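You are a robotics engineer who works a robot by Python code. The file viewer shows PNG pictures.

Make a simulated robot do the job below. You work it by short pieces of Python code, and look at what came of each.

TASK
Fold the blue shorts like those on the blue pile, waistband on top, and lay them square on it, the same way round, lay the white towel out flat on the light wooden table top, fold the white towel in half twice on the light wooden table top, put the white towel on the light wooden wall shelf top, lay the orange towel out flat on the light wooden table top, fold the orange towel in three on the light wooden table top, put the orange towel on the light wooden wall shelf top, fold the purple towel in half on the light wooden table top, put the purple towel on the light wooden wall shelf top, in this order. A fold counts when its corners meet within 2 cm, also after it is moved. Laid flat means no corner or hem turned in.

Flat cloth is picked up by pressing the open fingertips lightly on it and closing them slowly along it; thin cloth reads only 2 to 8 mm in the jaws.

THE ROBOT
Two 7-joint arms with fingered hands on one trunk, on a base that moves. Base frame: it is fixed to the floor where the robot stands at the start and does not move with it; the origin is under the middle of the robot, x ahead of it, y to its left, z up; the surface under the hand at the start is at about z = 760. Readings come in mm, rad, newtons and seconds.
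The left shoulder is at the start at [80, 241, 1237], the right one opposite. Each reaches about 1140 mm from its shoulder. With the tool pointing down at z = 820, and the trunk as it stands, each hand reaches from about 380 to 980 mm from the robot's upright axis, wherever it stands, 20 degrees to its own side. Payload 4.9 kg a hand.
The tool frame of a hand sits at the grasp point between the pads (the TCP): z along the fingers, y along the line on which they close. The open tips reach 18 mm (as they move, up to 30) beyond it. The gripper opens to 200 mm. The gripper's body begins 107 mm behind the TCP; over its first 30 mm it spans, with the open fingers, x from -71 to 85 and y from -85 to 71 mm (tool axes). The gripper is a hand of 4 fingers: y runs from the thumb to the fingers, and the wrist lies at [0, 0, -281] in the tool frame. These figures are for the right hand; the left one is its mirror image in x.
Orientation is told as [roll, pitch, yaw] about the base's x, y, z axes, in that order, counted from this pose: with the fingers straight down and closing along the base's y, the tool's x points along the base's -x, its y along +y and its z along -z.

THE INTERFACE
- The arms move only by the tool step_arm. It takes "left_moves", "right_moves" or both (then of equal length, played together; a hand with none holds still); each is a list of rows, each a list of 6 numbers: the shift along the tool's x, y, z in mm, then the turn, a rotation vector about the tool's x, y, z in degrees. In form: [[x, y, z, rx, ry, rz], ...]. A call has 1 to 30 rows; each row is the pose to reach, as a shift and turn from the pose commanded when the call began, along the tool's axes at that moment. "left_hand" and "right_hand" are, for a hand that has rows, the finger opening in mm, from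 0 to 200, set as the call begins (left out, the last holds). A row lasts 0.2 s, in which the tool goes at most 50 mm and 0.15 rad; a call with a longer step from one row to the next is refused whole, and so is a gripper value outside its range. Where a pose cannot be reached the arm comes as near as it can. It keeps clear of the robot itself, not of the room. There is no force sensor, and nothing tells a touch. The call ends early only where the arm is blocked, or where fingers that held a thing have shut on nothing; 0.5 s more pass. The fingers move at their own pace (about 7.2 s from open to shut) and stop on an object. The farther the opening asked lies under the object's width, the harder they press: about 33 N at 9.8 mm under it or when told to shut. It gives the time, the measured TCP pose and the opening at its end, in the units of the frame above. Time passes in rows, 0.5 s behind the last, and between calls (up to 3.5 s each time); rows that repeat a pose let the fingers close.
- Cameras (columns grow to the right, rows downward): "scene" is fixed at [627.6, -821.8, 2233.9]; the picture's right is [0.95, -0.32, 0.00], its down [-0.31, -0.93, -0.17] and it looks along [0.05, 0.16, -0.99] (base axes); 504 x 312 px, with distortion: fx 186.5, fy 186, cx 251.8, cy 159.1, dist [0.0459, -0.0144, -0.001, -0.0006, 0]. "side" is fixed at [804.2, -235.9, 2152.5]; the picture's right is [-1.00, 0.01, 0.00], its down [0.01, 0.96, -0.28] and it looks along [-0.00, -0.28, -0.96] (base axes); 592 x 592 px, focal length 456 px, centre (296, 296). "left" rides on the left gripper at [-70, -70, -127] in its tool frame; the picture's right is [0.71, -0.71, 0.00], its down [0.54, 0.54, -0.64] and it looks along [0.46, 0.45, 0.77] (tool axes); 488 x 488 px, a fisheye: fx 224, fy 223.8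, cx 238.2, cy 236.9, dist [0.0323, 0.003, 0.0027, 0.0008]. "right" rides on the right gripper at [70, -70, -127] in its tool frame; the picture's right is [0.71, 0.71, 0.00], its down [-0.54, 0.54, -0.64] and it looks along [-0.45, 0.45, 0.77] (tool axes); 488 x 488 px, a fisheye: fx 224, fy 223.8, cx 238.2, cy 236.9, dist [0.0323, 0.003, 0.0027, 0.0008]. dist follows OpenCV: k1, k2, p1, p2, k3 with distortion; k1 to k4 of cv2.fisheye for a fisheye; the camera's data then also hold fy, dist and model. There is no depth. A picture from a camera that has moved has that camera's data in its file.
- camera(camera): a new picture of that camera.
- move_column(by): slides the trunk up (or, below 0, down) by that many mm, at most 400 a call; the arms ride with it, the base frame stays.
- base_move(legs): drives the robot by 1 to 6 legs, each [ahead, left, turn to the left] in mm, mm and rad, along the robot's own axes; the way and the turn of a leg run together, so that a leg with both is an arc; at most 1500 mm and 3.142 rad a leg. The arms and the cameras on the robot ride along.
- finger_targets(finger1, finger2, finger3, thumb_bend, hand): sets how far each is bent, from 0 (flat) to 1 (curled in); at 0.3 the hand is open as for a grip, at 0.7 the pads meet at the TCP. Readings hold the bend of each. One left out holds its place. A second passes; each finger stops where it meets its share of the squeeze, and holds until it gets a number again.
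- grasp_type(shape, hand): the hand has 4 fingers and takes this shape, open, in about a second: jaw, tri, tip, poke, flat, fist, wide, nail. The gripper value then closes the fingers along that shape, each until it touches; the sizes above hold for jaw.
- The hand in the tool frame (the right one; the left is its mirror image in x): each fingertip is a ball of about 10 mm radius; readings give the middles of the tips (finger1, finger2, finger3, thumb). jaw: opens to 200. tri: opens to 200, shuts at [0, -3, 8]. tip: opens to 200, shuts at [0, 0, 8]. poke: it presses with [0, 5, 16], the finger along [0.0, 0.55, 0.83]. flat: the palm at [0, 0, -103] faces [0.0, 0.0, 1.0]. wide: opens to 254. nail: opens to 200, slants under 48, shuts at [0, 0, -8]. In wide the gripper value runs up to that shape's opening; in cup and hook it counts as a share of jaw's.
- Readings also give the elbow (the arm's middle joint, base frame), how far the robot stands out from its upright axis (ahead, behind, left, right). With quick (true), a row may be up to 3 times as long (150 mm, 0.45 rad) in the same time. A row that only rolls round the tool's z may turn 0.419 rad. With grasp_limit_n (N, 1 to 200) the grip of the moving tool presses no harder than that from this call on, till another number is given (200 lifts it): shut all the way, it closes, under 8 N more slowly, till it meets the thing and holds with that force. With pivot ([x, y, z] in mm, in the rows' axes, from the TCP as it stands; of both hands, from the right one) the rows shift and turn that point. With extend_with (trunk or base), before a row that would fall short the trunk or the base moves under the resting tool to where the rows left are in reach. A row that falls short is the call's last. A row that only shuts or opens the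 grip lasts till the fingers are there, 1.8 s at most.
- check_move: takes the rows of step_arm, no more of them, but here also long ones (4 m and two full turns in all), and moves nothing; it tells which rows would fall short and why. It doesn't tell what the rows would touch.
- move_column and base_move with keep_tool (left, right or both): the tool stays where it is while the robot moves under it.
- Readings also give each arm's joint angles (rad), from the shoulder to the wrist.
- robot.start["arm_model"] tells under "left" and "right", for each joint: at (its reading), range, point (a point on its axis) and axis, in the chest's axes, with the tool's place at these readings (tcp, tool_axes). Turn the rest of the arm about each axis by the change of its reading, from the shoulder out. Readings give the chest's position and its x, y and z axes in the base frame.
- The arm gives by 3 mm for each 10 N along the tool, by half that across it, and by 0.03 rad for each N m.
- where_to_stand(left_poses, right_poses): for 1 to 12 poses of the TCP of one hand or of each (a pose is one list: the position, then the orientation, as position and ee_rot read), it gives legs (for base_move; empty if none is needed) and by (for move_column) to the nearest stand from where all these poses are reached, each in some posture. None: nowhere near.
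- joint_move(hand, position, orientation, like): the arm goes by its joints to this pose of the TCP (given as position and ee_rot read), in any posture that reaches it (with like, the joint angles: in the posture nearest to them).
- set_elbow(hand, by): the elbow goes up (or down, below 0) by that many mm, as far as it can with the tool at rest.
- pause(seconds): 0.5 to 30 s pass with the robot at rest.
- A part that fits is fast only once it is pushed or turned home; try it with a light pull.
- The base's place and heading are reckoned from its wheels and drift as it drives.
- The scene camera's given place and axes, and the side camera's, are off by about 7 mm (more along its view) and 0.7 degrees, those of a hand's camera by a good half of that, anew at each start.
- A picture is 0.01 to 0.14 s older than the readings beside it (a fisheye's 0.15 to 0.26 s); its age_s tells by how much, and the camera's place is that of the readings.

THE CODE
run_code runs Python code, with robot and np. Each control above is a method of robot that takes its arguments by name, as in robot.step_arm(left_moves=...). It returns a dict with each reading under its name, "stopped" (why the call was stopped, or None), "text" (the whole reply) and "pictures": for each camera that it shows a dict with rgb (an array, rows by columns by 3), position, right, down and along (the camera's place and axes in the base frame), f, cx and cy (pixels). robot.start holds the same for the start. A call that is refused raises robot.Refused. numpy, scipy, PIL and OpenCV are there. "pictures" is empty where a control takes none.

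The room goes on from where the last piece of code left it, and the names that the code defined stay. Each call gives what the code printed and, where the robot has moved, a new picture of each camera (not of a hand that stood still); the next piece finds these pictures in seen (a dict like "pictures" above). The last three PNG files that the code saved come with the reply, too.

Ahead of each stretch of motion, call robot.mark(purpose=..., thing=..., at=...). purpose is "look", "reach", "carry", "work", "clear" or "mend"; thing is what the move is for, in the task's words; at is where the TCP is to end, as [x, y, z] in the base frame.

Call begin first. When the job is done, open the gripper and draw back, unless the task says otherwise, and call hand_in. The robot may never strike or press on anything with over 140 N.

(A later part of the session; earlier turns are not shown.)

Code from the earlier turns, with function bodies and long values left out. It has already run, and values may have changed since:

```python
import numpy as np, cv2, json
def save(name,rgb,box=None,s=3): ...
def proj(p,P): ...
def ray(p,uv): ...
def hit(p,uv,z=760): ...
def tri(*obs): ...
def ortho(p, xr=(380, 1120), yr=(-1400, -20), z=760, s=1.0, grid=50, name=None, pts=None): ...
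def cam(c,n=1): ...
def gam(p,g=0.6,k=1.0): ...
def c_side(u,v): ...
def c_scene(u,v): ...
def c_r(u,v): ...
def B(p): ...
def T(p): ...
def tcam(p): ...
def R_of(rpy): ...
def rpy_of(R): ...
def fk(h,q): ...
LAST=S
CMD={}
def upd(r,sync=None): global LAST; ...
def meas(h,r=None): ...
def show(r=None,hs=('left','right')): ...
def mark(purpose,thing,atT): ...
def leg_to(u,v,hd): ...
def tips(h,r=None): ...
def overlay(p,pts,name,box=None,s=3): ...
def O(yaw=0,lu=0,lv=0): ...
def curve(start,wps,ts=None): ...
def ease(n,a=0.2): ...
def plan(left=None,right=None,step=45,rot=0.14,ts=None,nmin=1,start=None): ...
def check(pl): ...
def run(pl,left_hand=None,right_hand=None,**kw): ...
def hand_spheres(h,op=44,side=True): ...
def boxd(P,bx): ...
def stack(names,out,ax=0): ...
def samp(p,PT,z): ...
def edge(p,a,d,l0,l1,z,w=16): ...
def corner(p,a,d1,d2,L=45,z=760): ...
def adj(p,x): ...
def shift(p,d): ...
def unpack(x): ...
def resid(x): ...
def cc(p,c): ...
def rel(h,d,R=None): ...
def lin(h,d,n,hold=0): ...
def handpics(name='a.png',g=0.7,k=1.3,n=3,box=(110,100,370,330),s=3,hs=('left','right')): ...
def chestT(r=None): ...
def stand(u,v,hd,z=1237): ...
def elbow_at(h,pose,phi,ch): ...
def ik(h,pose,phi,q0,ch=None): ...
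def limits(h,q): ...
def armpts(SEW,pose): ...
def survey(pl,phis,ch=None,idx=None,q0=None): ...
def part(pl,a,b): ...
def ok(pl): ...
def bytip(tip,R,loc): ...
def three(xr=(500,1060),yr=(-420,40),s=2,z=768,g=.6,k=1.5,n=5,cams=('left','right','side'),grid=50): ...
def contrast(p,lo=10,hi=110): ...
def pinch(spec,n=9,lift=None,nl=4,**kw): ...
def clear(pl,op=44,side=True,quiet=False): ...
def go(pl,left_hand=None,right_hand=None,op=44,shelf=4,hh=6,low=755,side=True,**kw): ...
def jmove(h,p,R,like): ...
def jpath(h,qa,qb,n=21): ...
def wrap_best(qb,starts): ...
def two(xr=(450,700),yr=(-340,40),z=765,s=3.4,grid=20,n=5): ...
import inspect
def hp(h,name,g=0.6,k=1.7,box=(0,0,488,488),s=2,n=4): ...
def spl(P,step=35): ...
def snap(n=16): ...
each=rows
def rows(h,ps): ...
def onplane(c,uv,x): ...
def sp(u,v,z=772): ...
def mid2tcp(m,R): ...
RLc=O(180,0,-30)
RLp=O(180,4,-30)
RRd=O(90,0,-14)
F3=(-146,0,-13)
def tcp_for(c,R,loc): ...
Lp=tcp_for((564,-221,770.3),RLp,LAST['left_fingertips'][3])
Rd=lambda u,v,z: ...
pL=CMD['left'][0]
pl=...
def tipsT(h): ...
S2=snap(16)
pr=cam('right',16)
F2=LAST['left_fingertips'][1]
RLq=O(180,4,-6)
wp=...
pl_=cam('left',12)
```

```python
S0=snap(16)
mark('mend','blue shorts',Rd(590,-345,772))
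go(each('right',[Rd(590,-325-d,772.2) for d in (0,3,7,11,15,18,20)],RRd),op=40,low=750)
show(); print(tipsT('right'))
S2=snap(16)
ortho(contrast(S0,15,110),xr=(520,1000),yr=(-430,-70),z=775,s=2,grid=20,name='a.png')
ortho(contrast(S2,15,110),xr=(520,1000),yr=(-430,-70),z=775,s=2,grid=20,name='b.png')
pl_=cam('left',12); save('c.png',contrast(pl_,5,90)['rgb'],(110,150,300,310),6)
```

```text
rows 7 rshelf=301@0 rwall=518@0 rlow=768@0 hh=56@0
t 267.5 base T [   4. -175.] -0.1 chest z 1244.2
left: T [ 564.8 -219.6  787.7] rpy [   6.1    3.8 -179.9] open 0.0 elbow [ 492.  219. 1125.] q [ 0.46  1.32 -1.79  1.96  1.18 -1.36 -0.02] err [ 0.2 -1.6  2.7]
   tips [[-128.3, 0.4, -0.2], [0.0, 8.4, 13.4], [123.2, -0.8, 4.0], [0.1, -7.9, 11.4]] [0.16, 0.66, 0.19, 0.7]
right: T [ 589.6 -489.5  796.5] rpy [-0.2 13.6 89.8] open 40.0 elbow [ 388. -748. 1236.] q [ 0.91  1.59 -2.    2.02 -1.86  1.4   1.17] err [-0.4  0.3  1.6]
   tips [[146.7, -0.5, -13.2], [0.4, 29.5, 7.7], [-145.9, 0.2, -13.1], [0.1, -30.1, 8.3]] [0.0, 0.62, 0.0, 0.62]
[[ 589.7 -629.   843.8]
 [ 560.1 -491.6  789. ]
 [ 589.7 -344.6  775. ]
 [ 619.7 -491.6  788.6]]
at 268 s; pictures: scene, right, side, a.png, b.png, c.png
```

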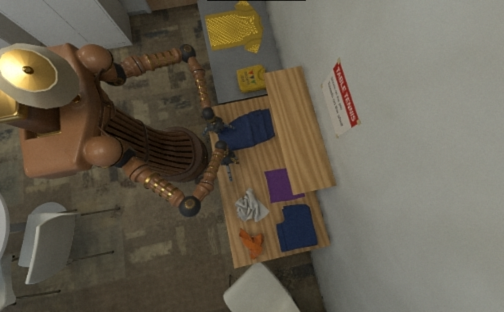

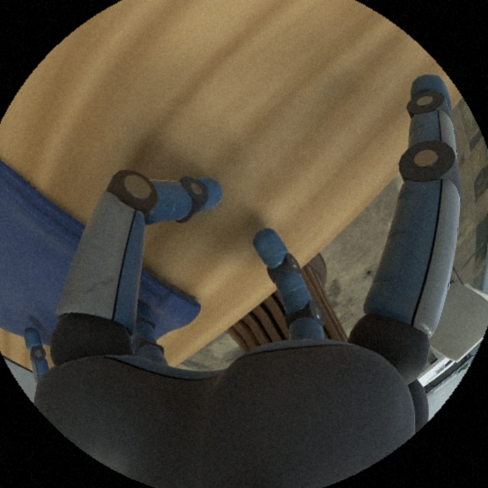

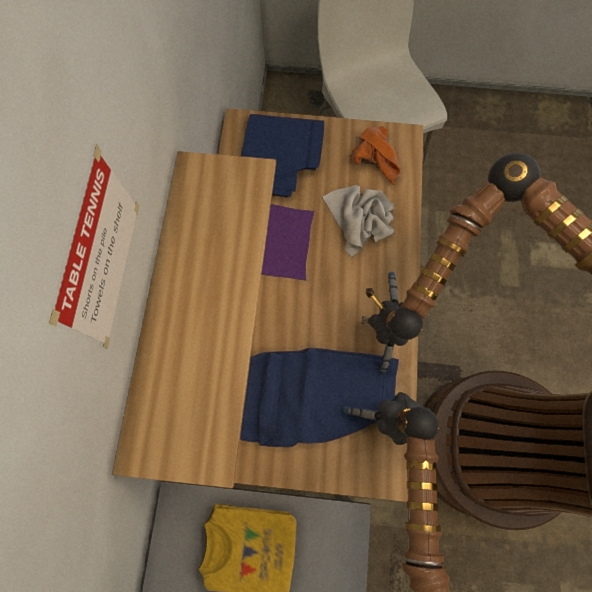

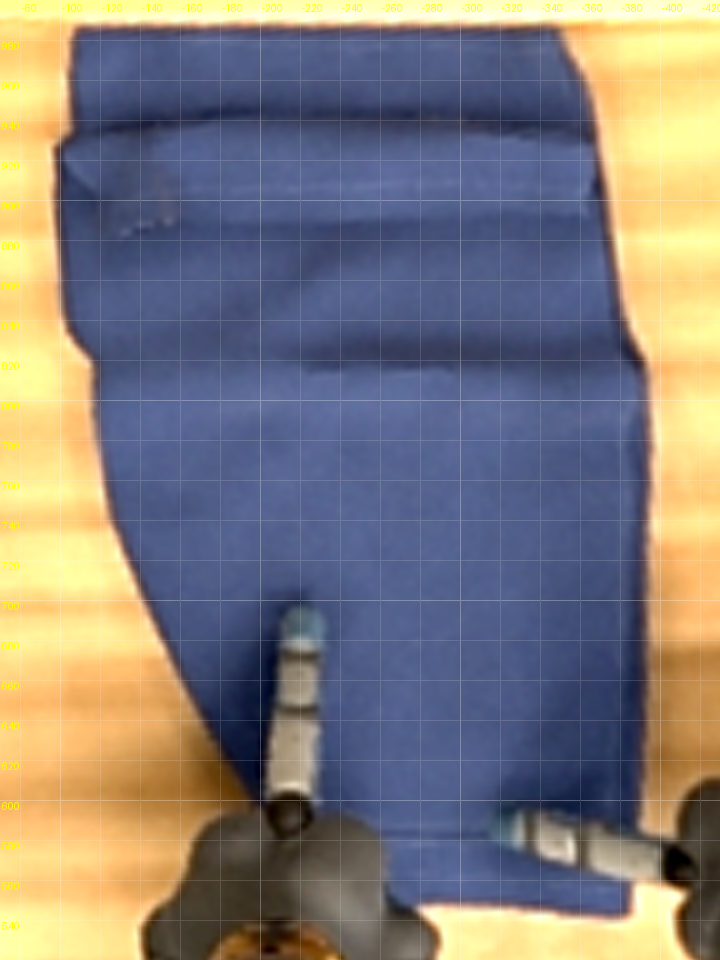

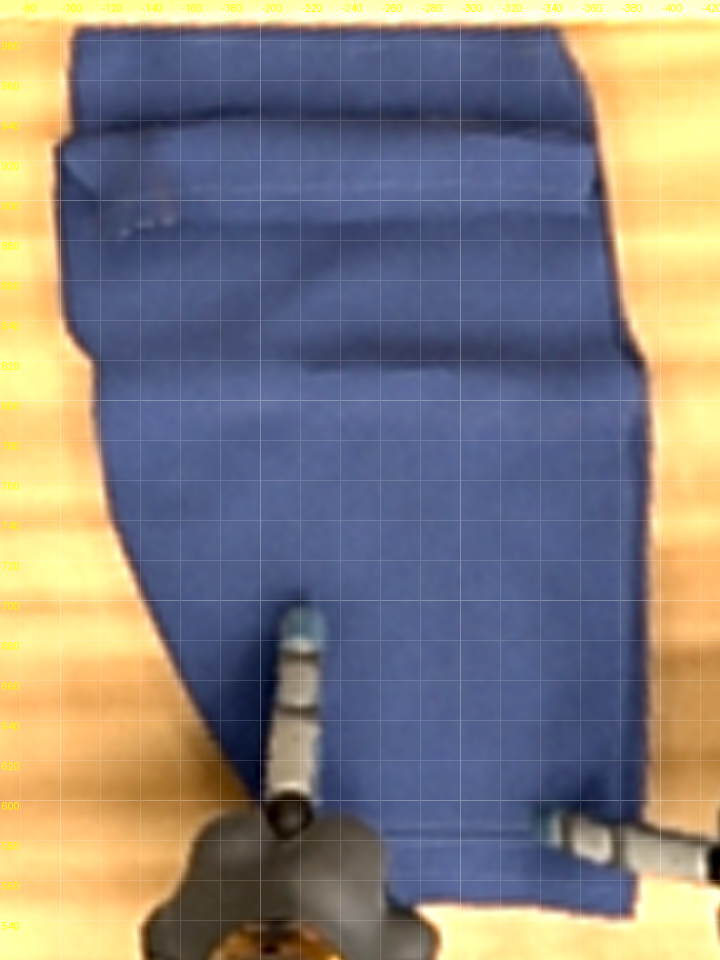

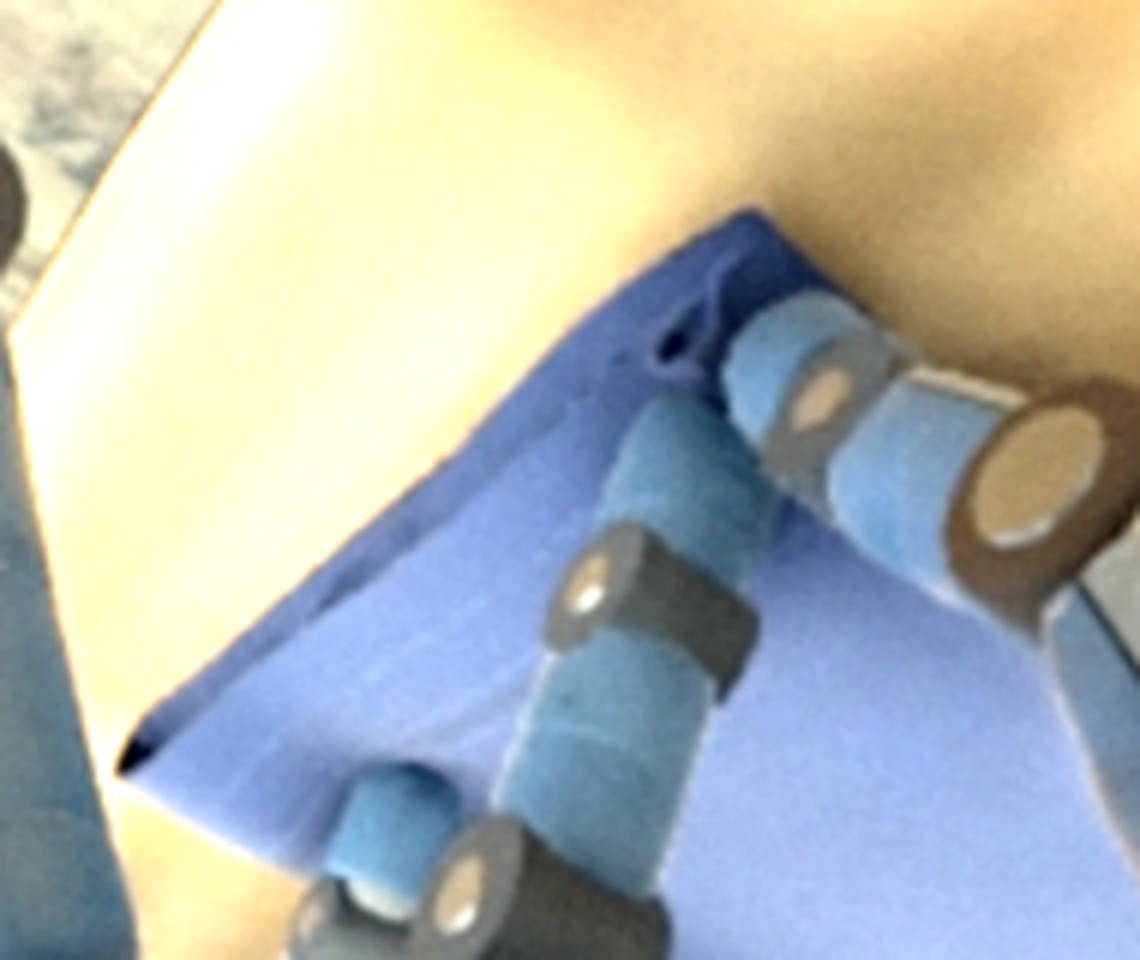

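```python
mark('mend','blue shorts',(622,-270,792))
pR=CMD['right'][0]
wp=[((572,-224,812),O(180,2,-4)),((598,-246,824),O(180,0,0)),((620,-268,808),O(180,0,2)),((624,-272,790),O(180,0,2))]
pl=plan(left=wp,right=[(pR+[0,-2,6],RRd),(pR+[0,-12,14],RRd),(pR+[0,-20,18],RRd),(pR+[0,-22,18],RRd)],step=16)
go(pl,op=30,low=750,hh=4)
try:
    run(each('left',[(624+0.1*i,-272-2*i,790+0.1*i) for i in range(1,6)]+[(624,-281,798),(620,-277,812)],O(180,0,2)),left_hand=26)
except Exception as e: print('EXC',e)
show()
pl_=cam('left',12); save('a.png',contrast(pl_,5,90)['rgb'],(90,60,350,320),4)
two(xr=(520,760),yr=(-420,-130),z=772,s=3.2)
```

```text
rows 10 lshelf=279@9 lwall=420@9 llow=771@0 rshelf=293@9 rwall=518@0 rlow=770@0 hh=41@9
t 273.0 base T [   4. -175.] -0.1 chest z 1244.3
left: T [ 620.4 -277.6  811.9] rpy [ -2.    0.  179.9] open 25.9 elbow [ 525.  114. 1159.] q [ 0.21  1.39 -1.72  1.63  1.37 -1.47 -0.12] err [ 0.4 -0.6 -0.1]
   tips [[-146.8, 0.5, -13.2], [0.0, 22.3, 7.7], [146.6, 0.5, -12.6], [0.7, -23.6, 7.8]] [0.0, 0.65, 0.0, 0.65]
right: T [ 589.6 -510.9  813.8] rpy [-0.2 14.  90. ] open 40.0 elbow [ 375. -761. 1252.] q [ 0.95  1.62 -1.98  2.04 -1.83  1.4   1.13] err [-0.4  0.9  0.9]
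   tips [[146.7, -0.5, -13.2], [0.4, 29.5, 7.7], [-145.9, 0.2, -13.1], [0.1, -30.1, 8.3]] [0.0, 0.62, 0.0, 0.62]
at 273 s; pictures: scene, right, left, side, a.png, b.png
```

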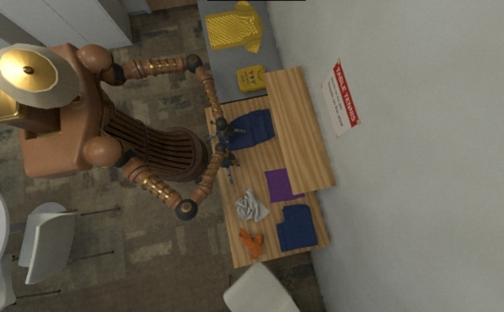

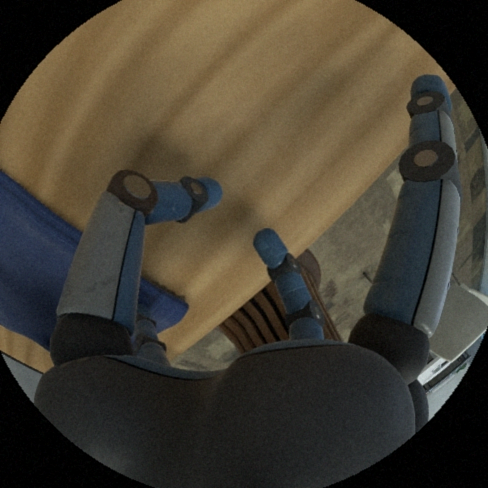

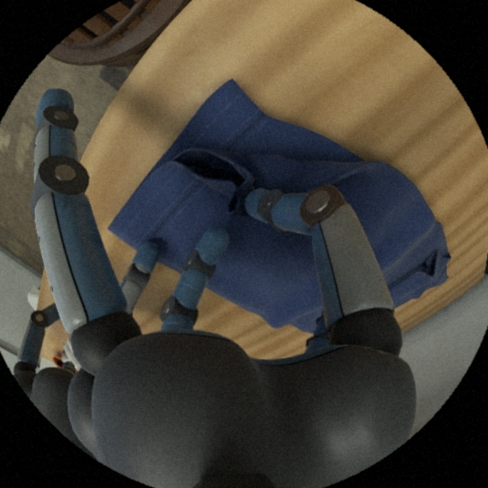

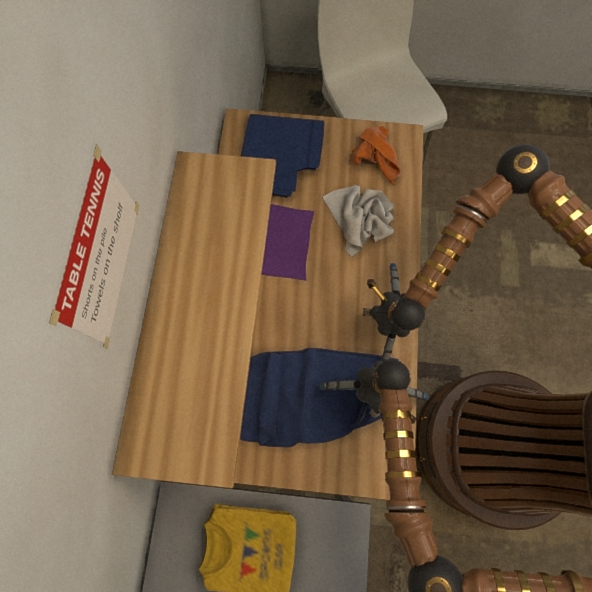

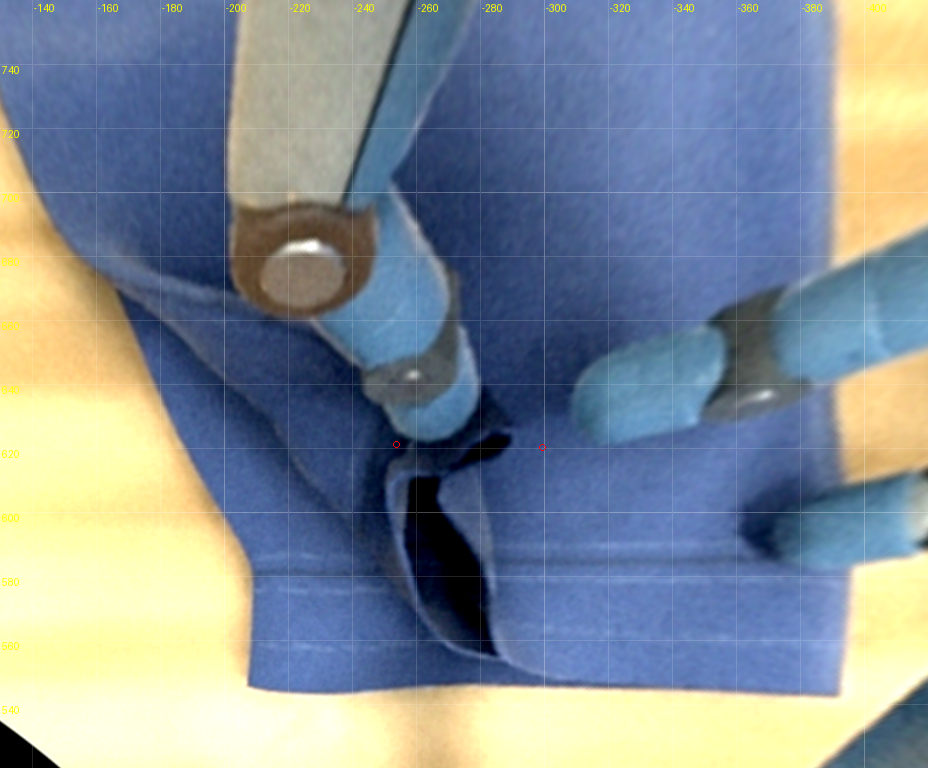

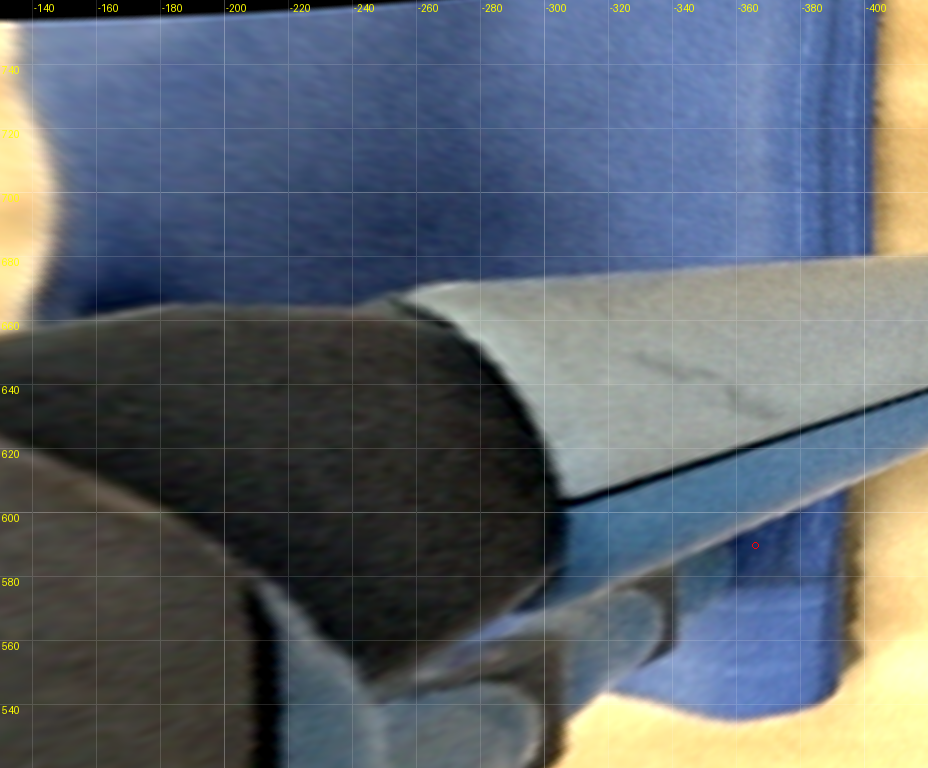

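```python
RL0=O(180,0,2)
F2=(0,22.5,8)
Lp=tcp_for((598,-210,770.5),RL0,F2)
mark('mend','blue shorts',Lp)
pR=CMD['right'][0]
pl=plan(left=[((616,-268,835),RL0),((604,-205,832),RL0),(Lp+[0,2,22],RL0),(Lp,RL0)],
        right=[(pR+[6,4,3],RRd),(Rd(612,-345,795),RRd),(Rd(618,-332,785),RRd),(Rd(618,-332,772.2),RRd)],step=22)
go(pl,op=30,low=750,hh=4)
show(); print(tipsT('left')[1],tipsT('right')[2])
S0=snap(16); L0=cc(cam('left',10),'left')
ortho(contrast(L0,8,90),xr=(520,760),yr=(-420,-130),z=772,s=3.2,grid=20,name='a.png')
```

```text
rows 10 lshelf=282@1 lwall=425@0 llow=760@9 rshelf=269@5 rwall=490@6 rlow=768@9 hh=42@0
t 275.5 base T [   4. -175.] -0.1 chest z 1244.0
left: T [ 597.9 -188.6  781.8] rpy [ -1.8   0.  179.9] open 26.2 elbow [ 503.  201. 1143.] q [ 0.41  1.36 -1.8   1.81  1.3  -1.44 -0.13] err [-0.1 -0.8  2.5]
   tips [[-146.8, 0.5, -13.2], [0.2, 19.3, 6.7], [146.6, 0.5, -12.6], [0.7, -23.6, 7.8]] [0.0, 0.66, 0.0, 0.65]
right: T [ 617.9 -475.9  796.3] rpy [-0.2 13.9 90. ] open 40.0 elbow [ 408. -730. 1234.] q [ 0.85  1.58 -1.98  1.94 -1.83  1.4   1.14] err [-0.1  0.9  1.4]
   tips [[146.7, -0.5, -13.2], [0.4, 29.5, 7.7], [-145.9, 0.2, -13.1], [0.1, -30.1, 8.3]] [0.0, 0.62, 0.0, 0.62]
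[ 598.1 -207.7  774.5] [ 617.8 -331.1  773.9]
at 275 s; pictures: scene, right, left, side, a.png
```

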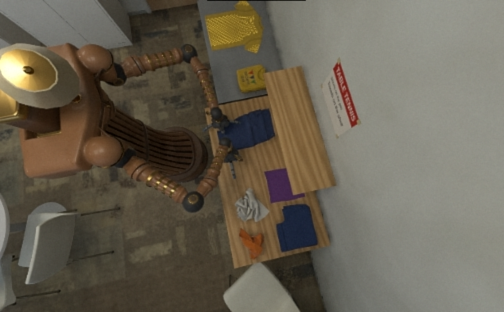

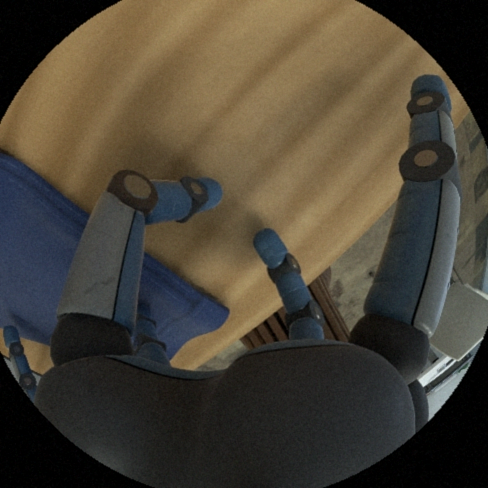

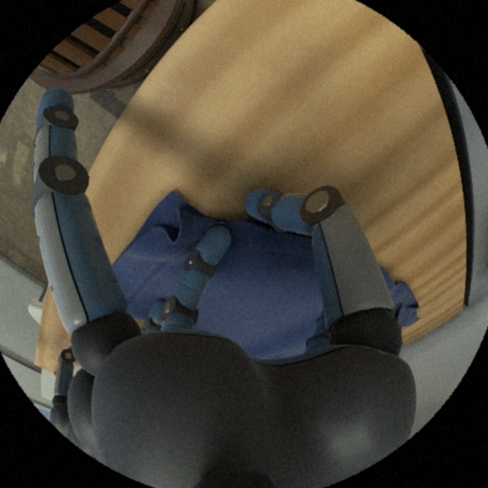

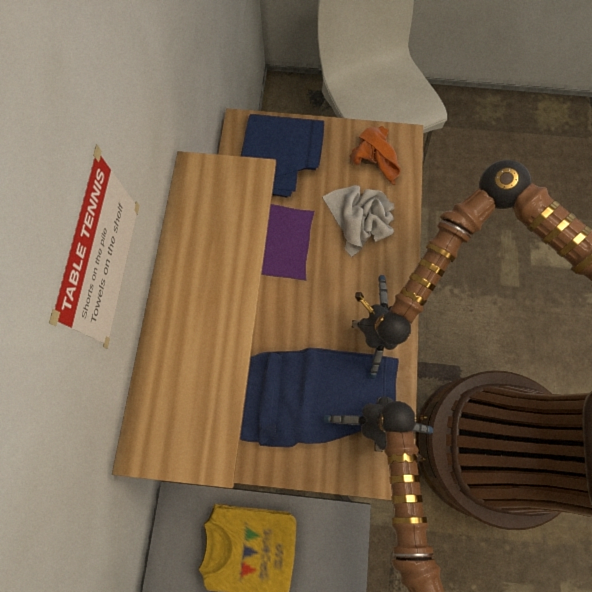

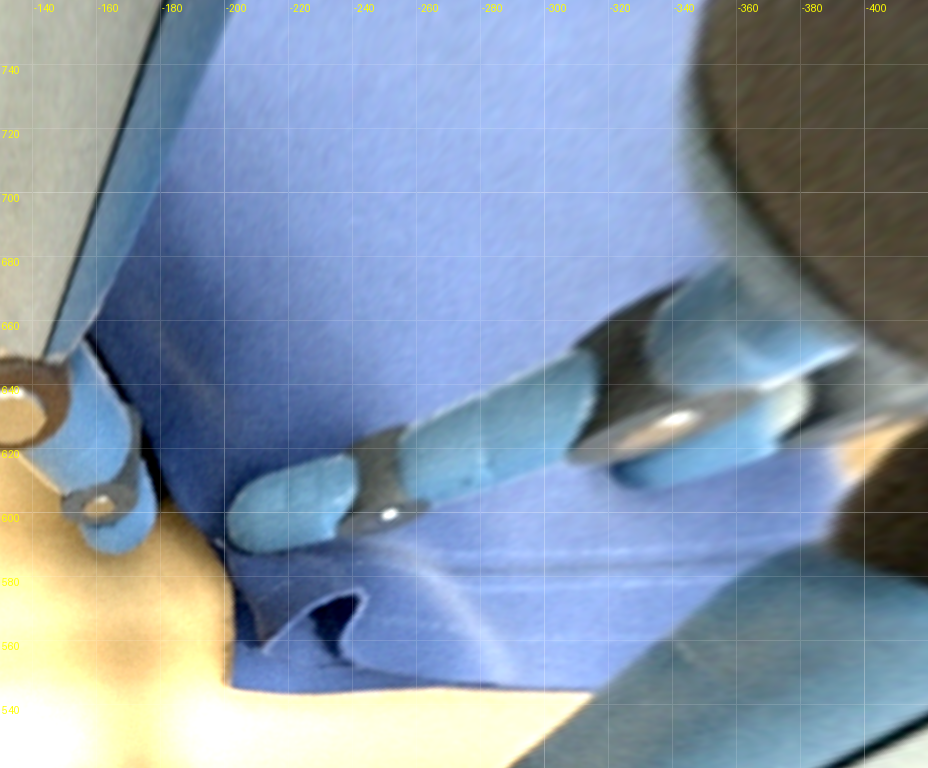

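```python
mark('mend','blue shorts',Rd(616,-354,772))
go(each('right',[Rd(618-d*0.1,-332-d,771.8) for d in (1,4,8,12,16,20,22)],RRd),op=40,low=750)
show(); print(tipsT('left')[1],tipsT('right')[2])
S2=snap(16); L1=cc(cam('left',10),'left')
ortho(contrast(L1,8,90),xr=(520,760),yr=(-420,-130),z=772,s=3.2,grid=20,name='a.png')
ortho(contrast(S0,15,110),xr=(520,840),yr=(-430,-100),z=775,s=2.8,grid=20,name='b.png')
ortho(contrast(S2,15,110),xr=(520,840),yr=(-430,-100),z=775,s=2.8,grid=20,name='c.png')
```

```text
rows 7 rshelf=277@0 rwall=490@0 rlow=768@6 hh=81@0
t 277.4 base T [   4. -175.] -0.1 chest z 1243.9
left: T [ 598.2 -187.8  782.4] rpy [ -1.7   0.  179.9] open 26.2 elbow [ 502.  202. 1143.] q [ 0.41  1.36 -1.79  1.81  1.3  -1.44 -0.13] err [0.2 0.  3.1]
   tips [[-146.8, 0.5, -13.2], [-0.2, 21.9, 7.1], [146.6, 0.5, -12.6], [0.7, -23.6, 7.8]] [0.0, 0.66, 0.0, 0.65]
right: T [ 615.2 -497.6  795.2] rpy [-0.2 13.7 89.9] open 40.0 elbow [ 394. -744. 1237.] q [ 0.9   1.59 -1.99  1.95 -1.83  1.38  1.11] err [-0.6  1.2  0.7]
   tips [[146.7, -0.5, -13.2], [0.4, 29.5, 7.7], [-145.9, 0.2, -13.1], [0.1, -30.1, 8.3]] [0.0, 0.62, 0.0, 0.62]
[ 598.  -209.4  774.6] [ 615.2 -352.7  773.4]
at 277 s; pictures: scene, right, side, a.png, b.png, c.png
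```

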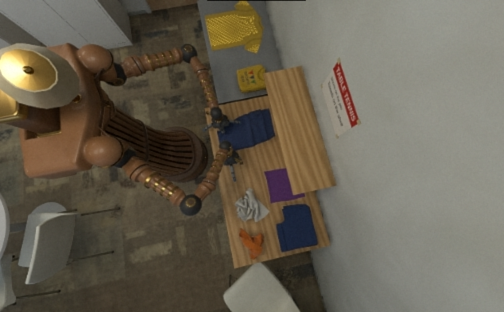

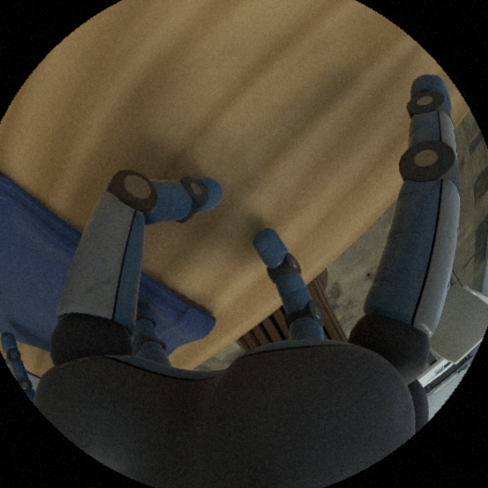

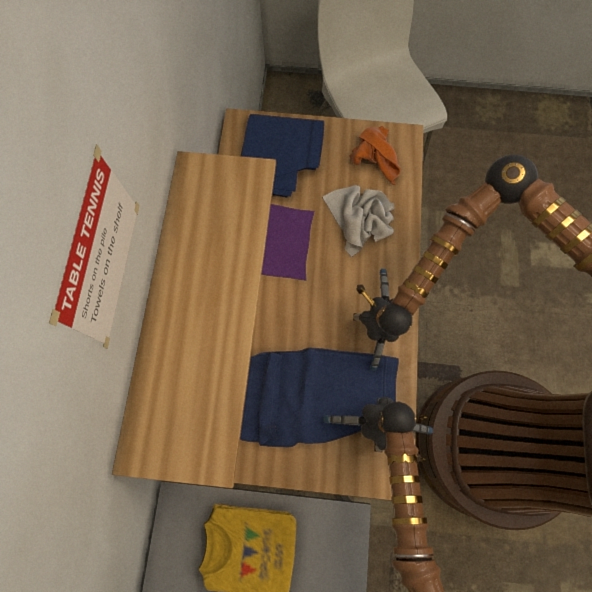

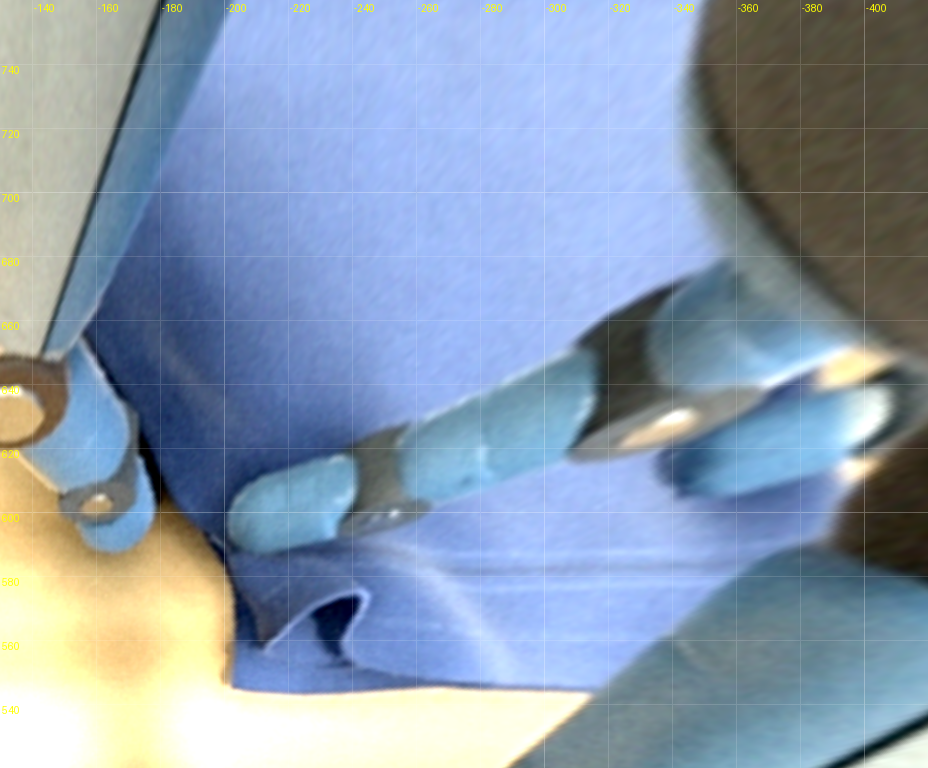

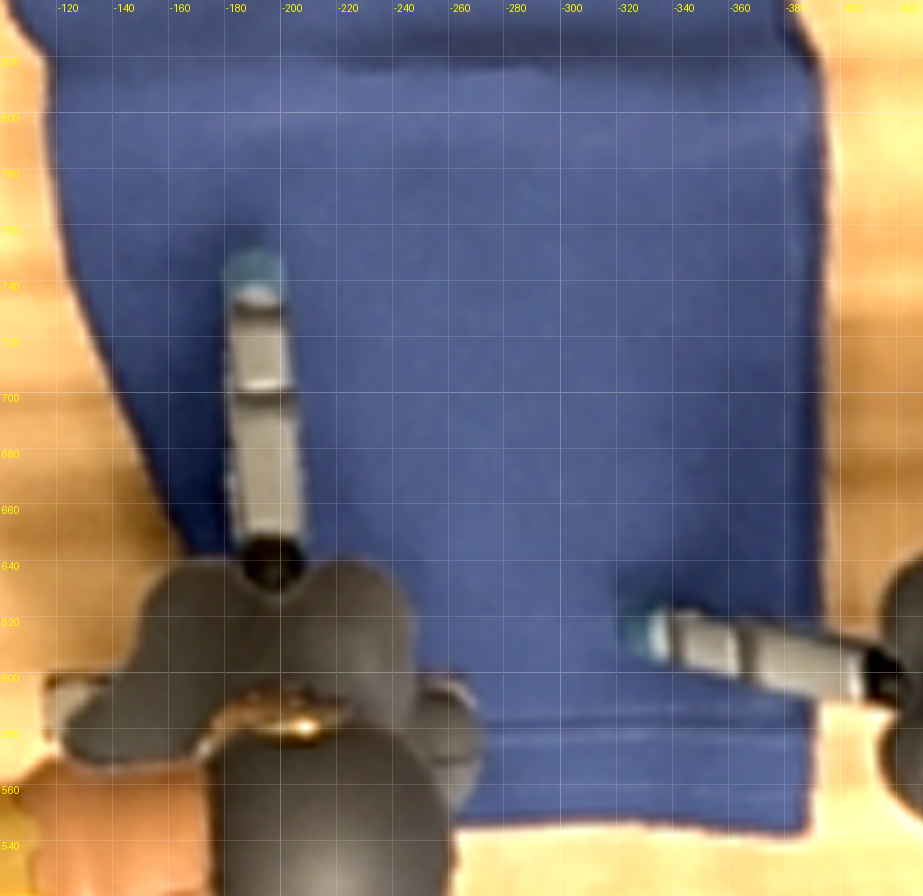

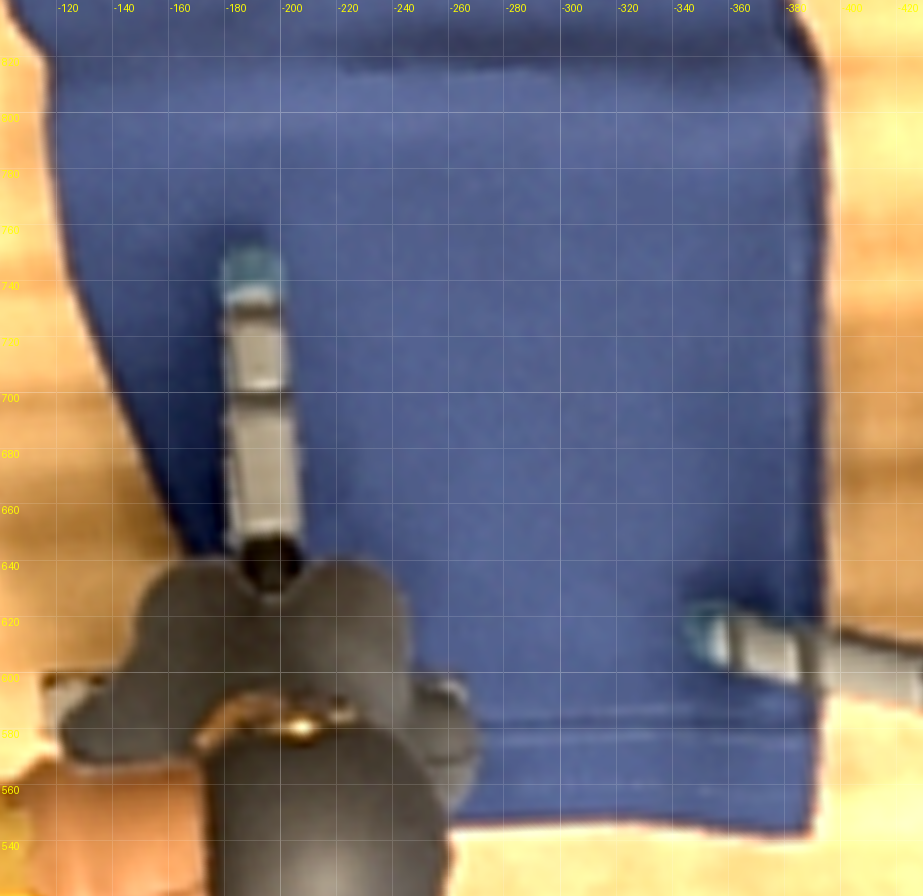

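```python
Ls=mid2tcp((566,-196,784.5),RLc)
mark('mend','blue shorts',Ls+[0,6,26])
pL=CMD['left'][0]; pR=CMD['right'][0]
pl=plan(left=[(pL+[0,3,28],O(180,0,-4)),(Ls+[8,10,38],O(180,0,-22)),(Ls+[0,6,28],RLc)],
        right=[(pR+[-5,0,16],RRd),(Rd(580,-342,800),RRd),(Rd(566,-334,798),RRd)],step=20)
go(pl,left_hand=38,op=40,low=750)
show()
L1=cc(cam('left',12),'left'); save('a.png',contrast(L1,8,100)['rgb'],(135,130,295,270),7)
S2=snap(16); ortho(contrast(S2,15,110),xr=(520,840),yr=(-430,-100),z=775,s=2.8,grid=20,name='c.png')
```

```text
rows 6 lshelf=304@0 lwall=446@0 llow=779@0 rshelf=276@0 rwall=494@0 rlow=776@0 hh=98@5
t 279.1 base T [   4. -175.] -0.1 chest z 1244.4
left: T [ 565.9 -185.6  819.6] rpy [ 30.2   0.  179.9] open 38.1 elbow [ 397.  337. 1065.] q [ 0.82  1.18 -1.74  2.05  1.32 -1.11 -0.36] err [-0.1  0.4  0.2]
   tips [[-146.8, 0.5, -13.2], [0.5, 29.2, 7.9], [146.6, 0.5, -12.6], [0.2, -29.0, 7.9]] [0.0, 0.62, 0.0, 0.62]
right: T [ 565.4 -477.1  821.5] rpy [-0.2 14.  89.8] open 40.0 elbow [ 385. -752. 1250.] q [ 0.92  1.62 -1.97  2.11 -1.83  1.43  1.23] err [-0.6  1.8  0.8]
   tips [[146.7, -0.5, -13.2], [0.4, 29.5, 7.7], [-145.9, 0.2, -13.1], [0.1, -30.1, 8.3]] [0.0, 0.62, 0.0, 0.62]
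at 279 s; pictures: scene, right, left, side, a.png, c.png
```

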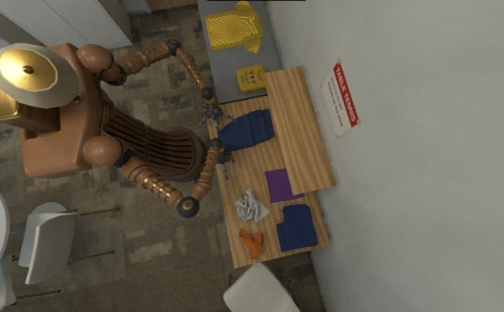

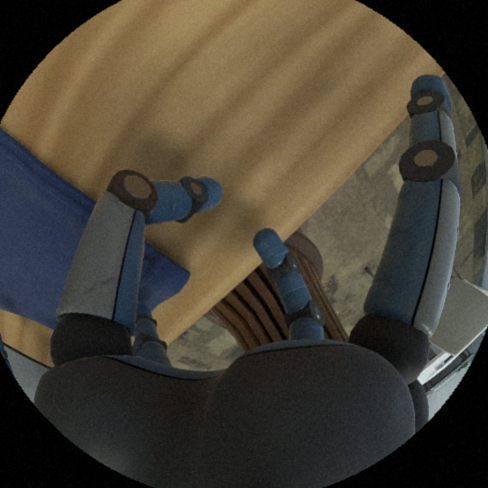

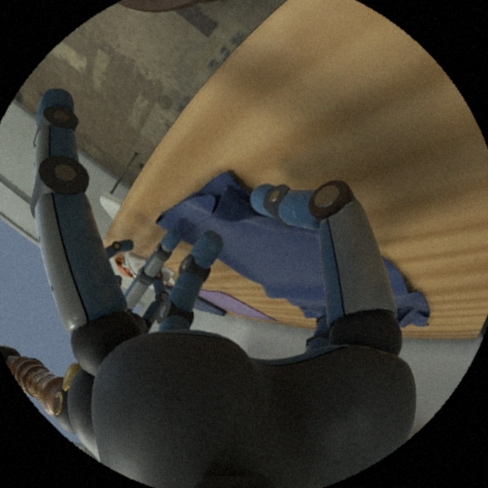

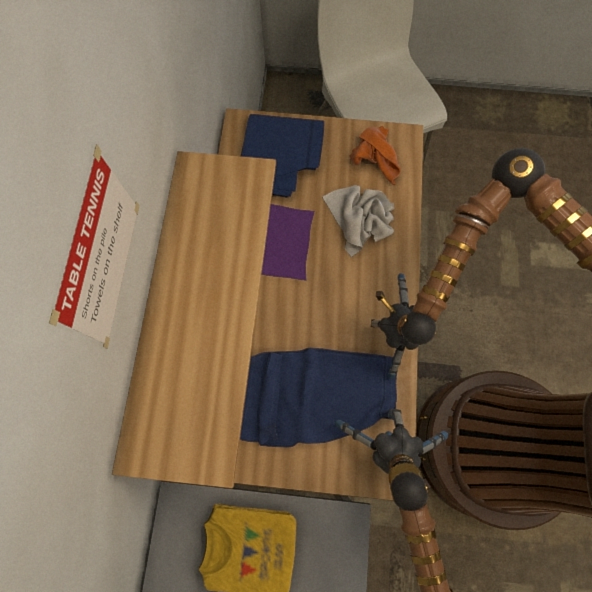

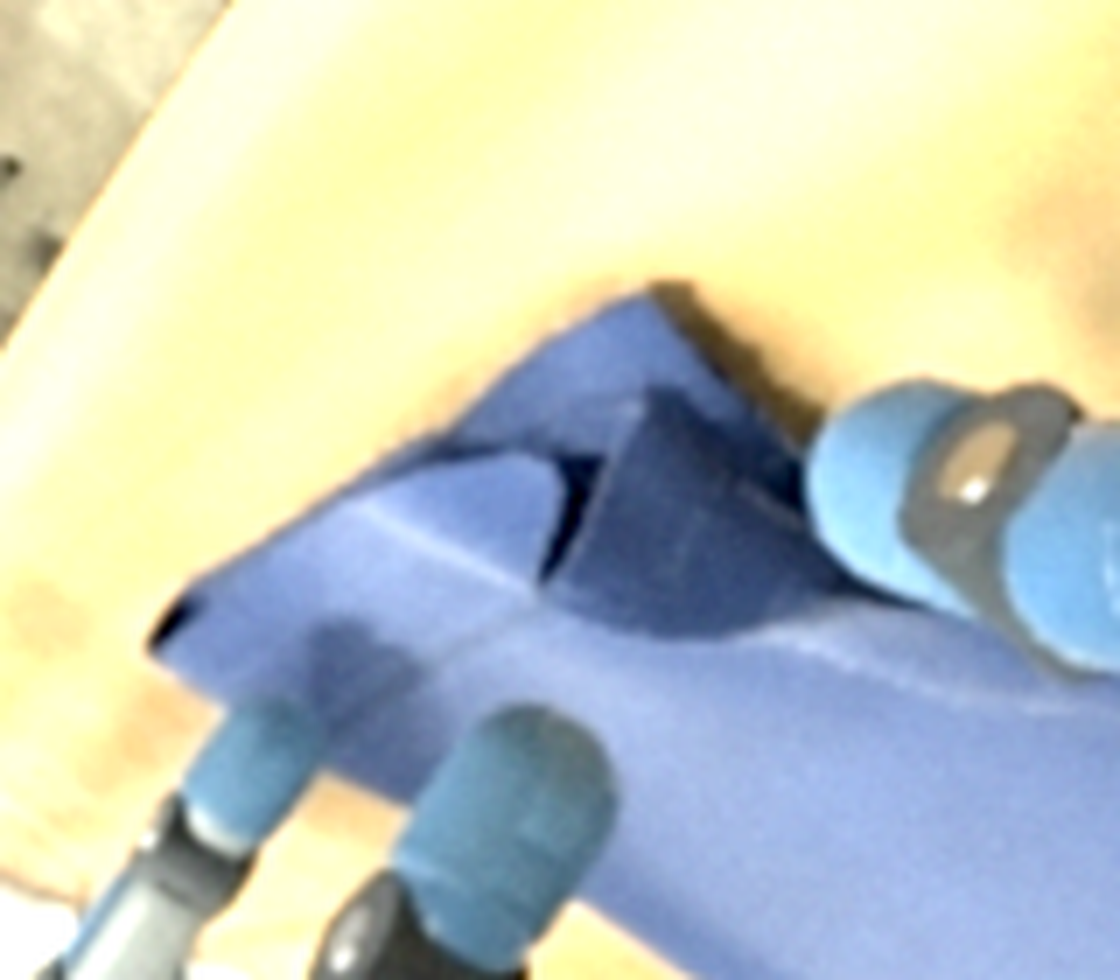

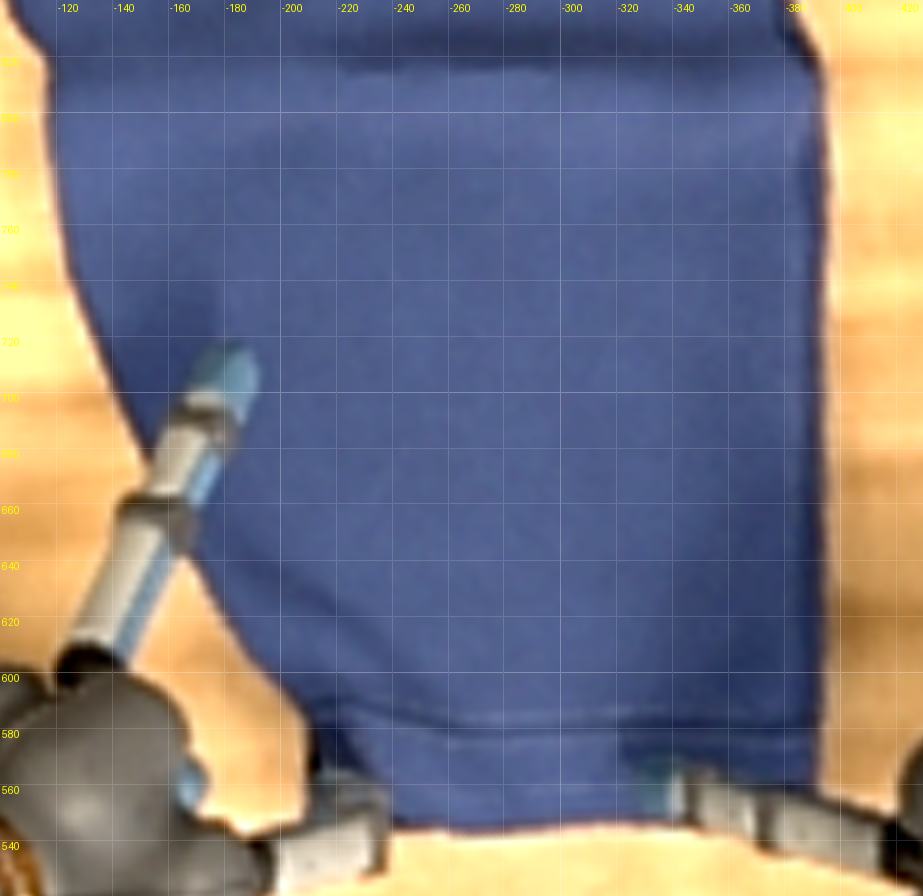

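```python
for nm,px in (('lower corner',(227.6,171.4)),('base near',(227,186)),('base far',(252,211)),('tip',(213,213.5)),('seam foot',(243,221))):
    print(nm,[hit(L1,px,z).round(0) for z in (765,770,785,800)])
```

```text
lower corner [array([ 546., -209.,  765.]), array([ 544., -203.,  770.]), array([ 538., -186.,  785.]), array([ 532., -168.,  800.])]
base near [array([ 558., -226.,  765.]), array([ 556., -219.,  770.]), array([ 549., -200.,  785.]), array([ 541., -181.,  800.])]
base far [array([ 599., -230.,  765.]), array([ 595., -224.,  770.]), array([ 583., -204.,  785.]), array([ 571., -184.,  800.])]
tip [array([ 582., -286.,  765.]), array([ 579., -277.,  770.]), array([ 569., -251.,  785.]), array([ 559., -225.,  800.])]
seam foot [array([ 609., -256.,  765.]), array([ 605., -249.,  770.]), array([ 591., -226.,  785.]), array([ 578., -204.,  800.])]
at 279 s; pictures: none, as the robot has not moved
```

```python
Lp=tcp_for((554,-215,769.6),RLc,(0.2,-29,7.9))
mark('mend','blue shorts',Rd(563,-350,769))
go(plan(left=[(Lp+[0,4,16],RLc),(Lp,RLc)],right=[(Rd(563,-327,785),RRd),(Rd(563,-326,769),RRd)],step=16),op=40,low=750)
show(); print(tipsT('left')[3],tipsT('right')[2])
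go(each('right',[Rd(563,-326-d,769) for d in (2,6,10,14,18,22,24)],RRd),op=40,low=750)
show(); print(tipsT('left')[3],tipsT('right')[2])
L1=cc(cam('left',12),'left'); save('a.png',contrast(L1,8,100)['rgb'],(135,150,295,290),7)
S2=snap(16); ortho(contrast(S2,15,110),xr=(520,840),yr=(-430,-100),z=775,s=2.8,grid=20,name='c.png')
pr=cam('right',12); save('b.png',contrast(pr,5,90)['rgb'],(0,130,240,360),4)
```

```text
rows 7 lshelf=335@0 lwall=480@0 llow=760@6 rshelf=313@0 rwall=543@0 rlow=765@6 hh=43@6
t 280.9 base T [   4. -175.] -0.1 chest z 1244.0
left: T [ 554.2 -236.   793. ] rpy [ 30.1   0.1 179.9] open 38.4 elbow [ 417.  298. 1047.] q [ 0.72  1.13 -1.76  2.01  1.23 -1.09 -0.28] err [0.4 0.2 2.1]
   tips [[-146.8, 0.5, -13.2], [0.5, 29.2, 7.9], [146.6, 0.5, -12.6], [-0.4, -26.0, 7.1]] [0.0, 0.62, 0.0, 0.62]
right: T [ 562.8 -469.   794. ] rpy [-0.2 13.1 89.9] open 40.0 elbow [ 388. -748. 1230.] q [ 0.91  1.58 -2.    2.09 -1.88  1.41  1.24] err [-0.2  1.8  2.3]
   tips [[146.7, -0.5, -13.2], [0.4, 29.5, 7.7], [-146.7, 0.3, -14.6], [0.1, -30.1, 8.3]] [0.0, 0.62, 0.0, 0.62]
[ 553.9 -217.1  773.8] [ 562.7 -322.8  774.9]
rows 7 rshelf=327@6 rwall=545@0 rlow=765@0 hh=45@0
t 282.8 base T [   4. -175.] -0.1 chest z 1243.9
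left: T [ 554.3 -236.7  794.4] rpy [ 30.1   0.1 179.9] open 38.1 elbow [ 417.  298. 1048.] q [ 0.72  1.13 -1.76  2.01  1.23 -1.09 -0.27] err [ 0.5 -0.5  3.5]
   tips [[-146.8, 0.5, -13.2], [0.5, 29.2, 7.9], [146.6, 0.5, -12.6], [-0.4, -28.0, 7.7]] [0.0, 0.62, 0.0, 0.62]
right: T [ 563.  -491.8  793.8] rpy [-0.3 13.  89.9] open 40.0 elbow [ 374. -761. 1235.] q [ 0.95  1.59 -2.01  2.09 -1.88  1.39  1.2 ] err [-0.   3.   2.1]
   tips [[146.7, -0.5, -13.2], [0.4, 29.5, 7.7], [-145.7, -0.7, -14.3], [0.1, -30.1, 8.3]] [0.0, 0.62, 0.0, 0.62]
[ 553.9 -216.3  773.7] [ 563.9 -346.6  774.9]
at 283 s; pictures: scene, right, left, side, a.png, c.png, b.png
```

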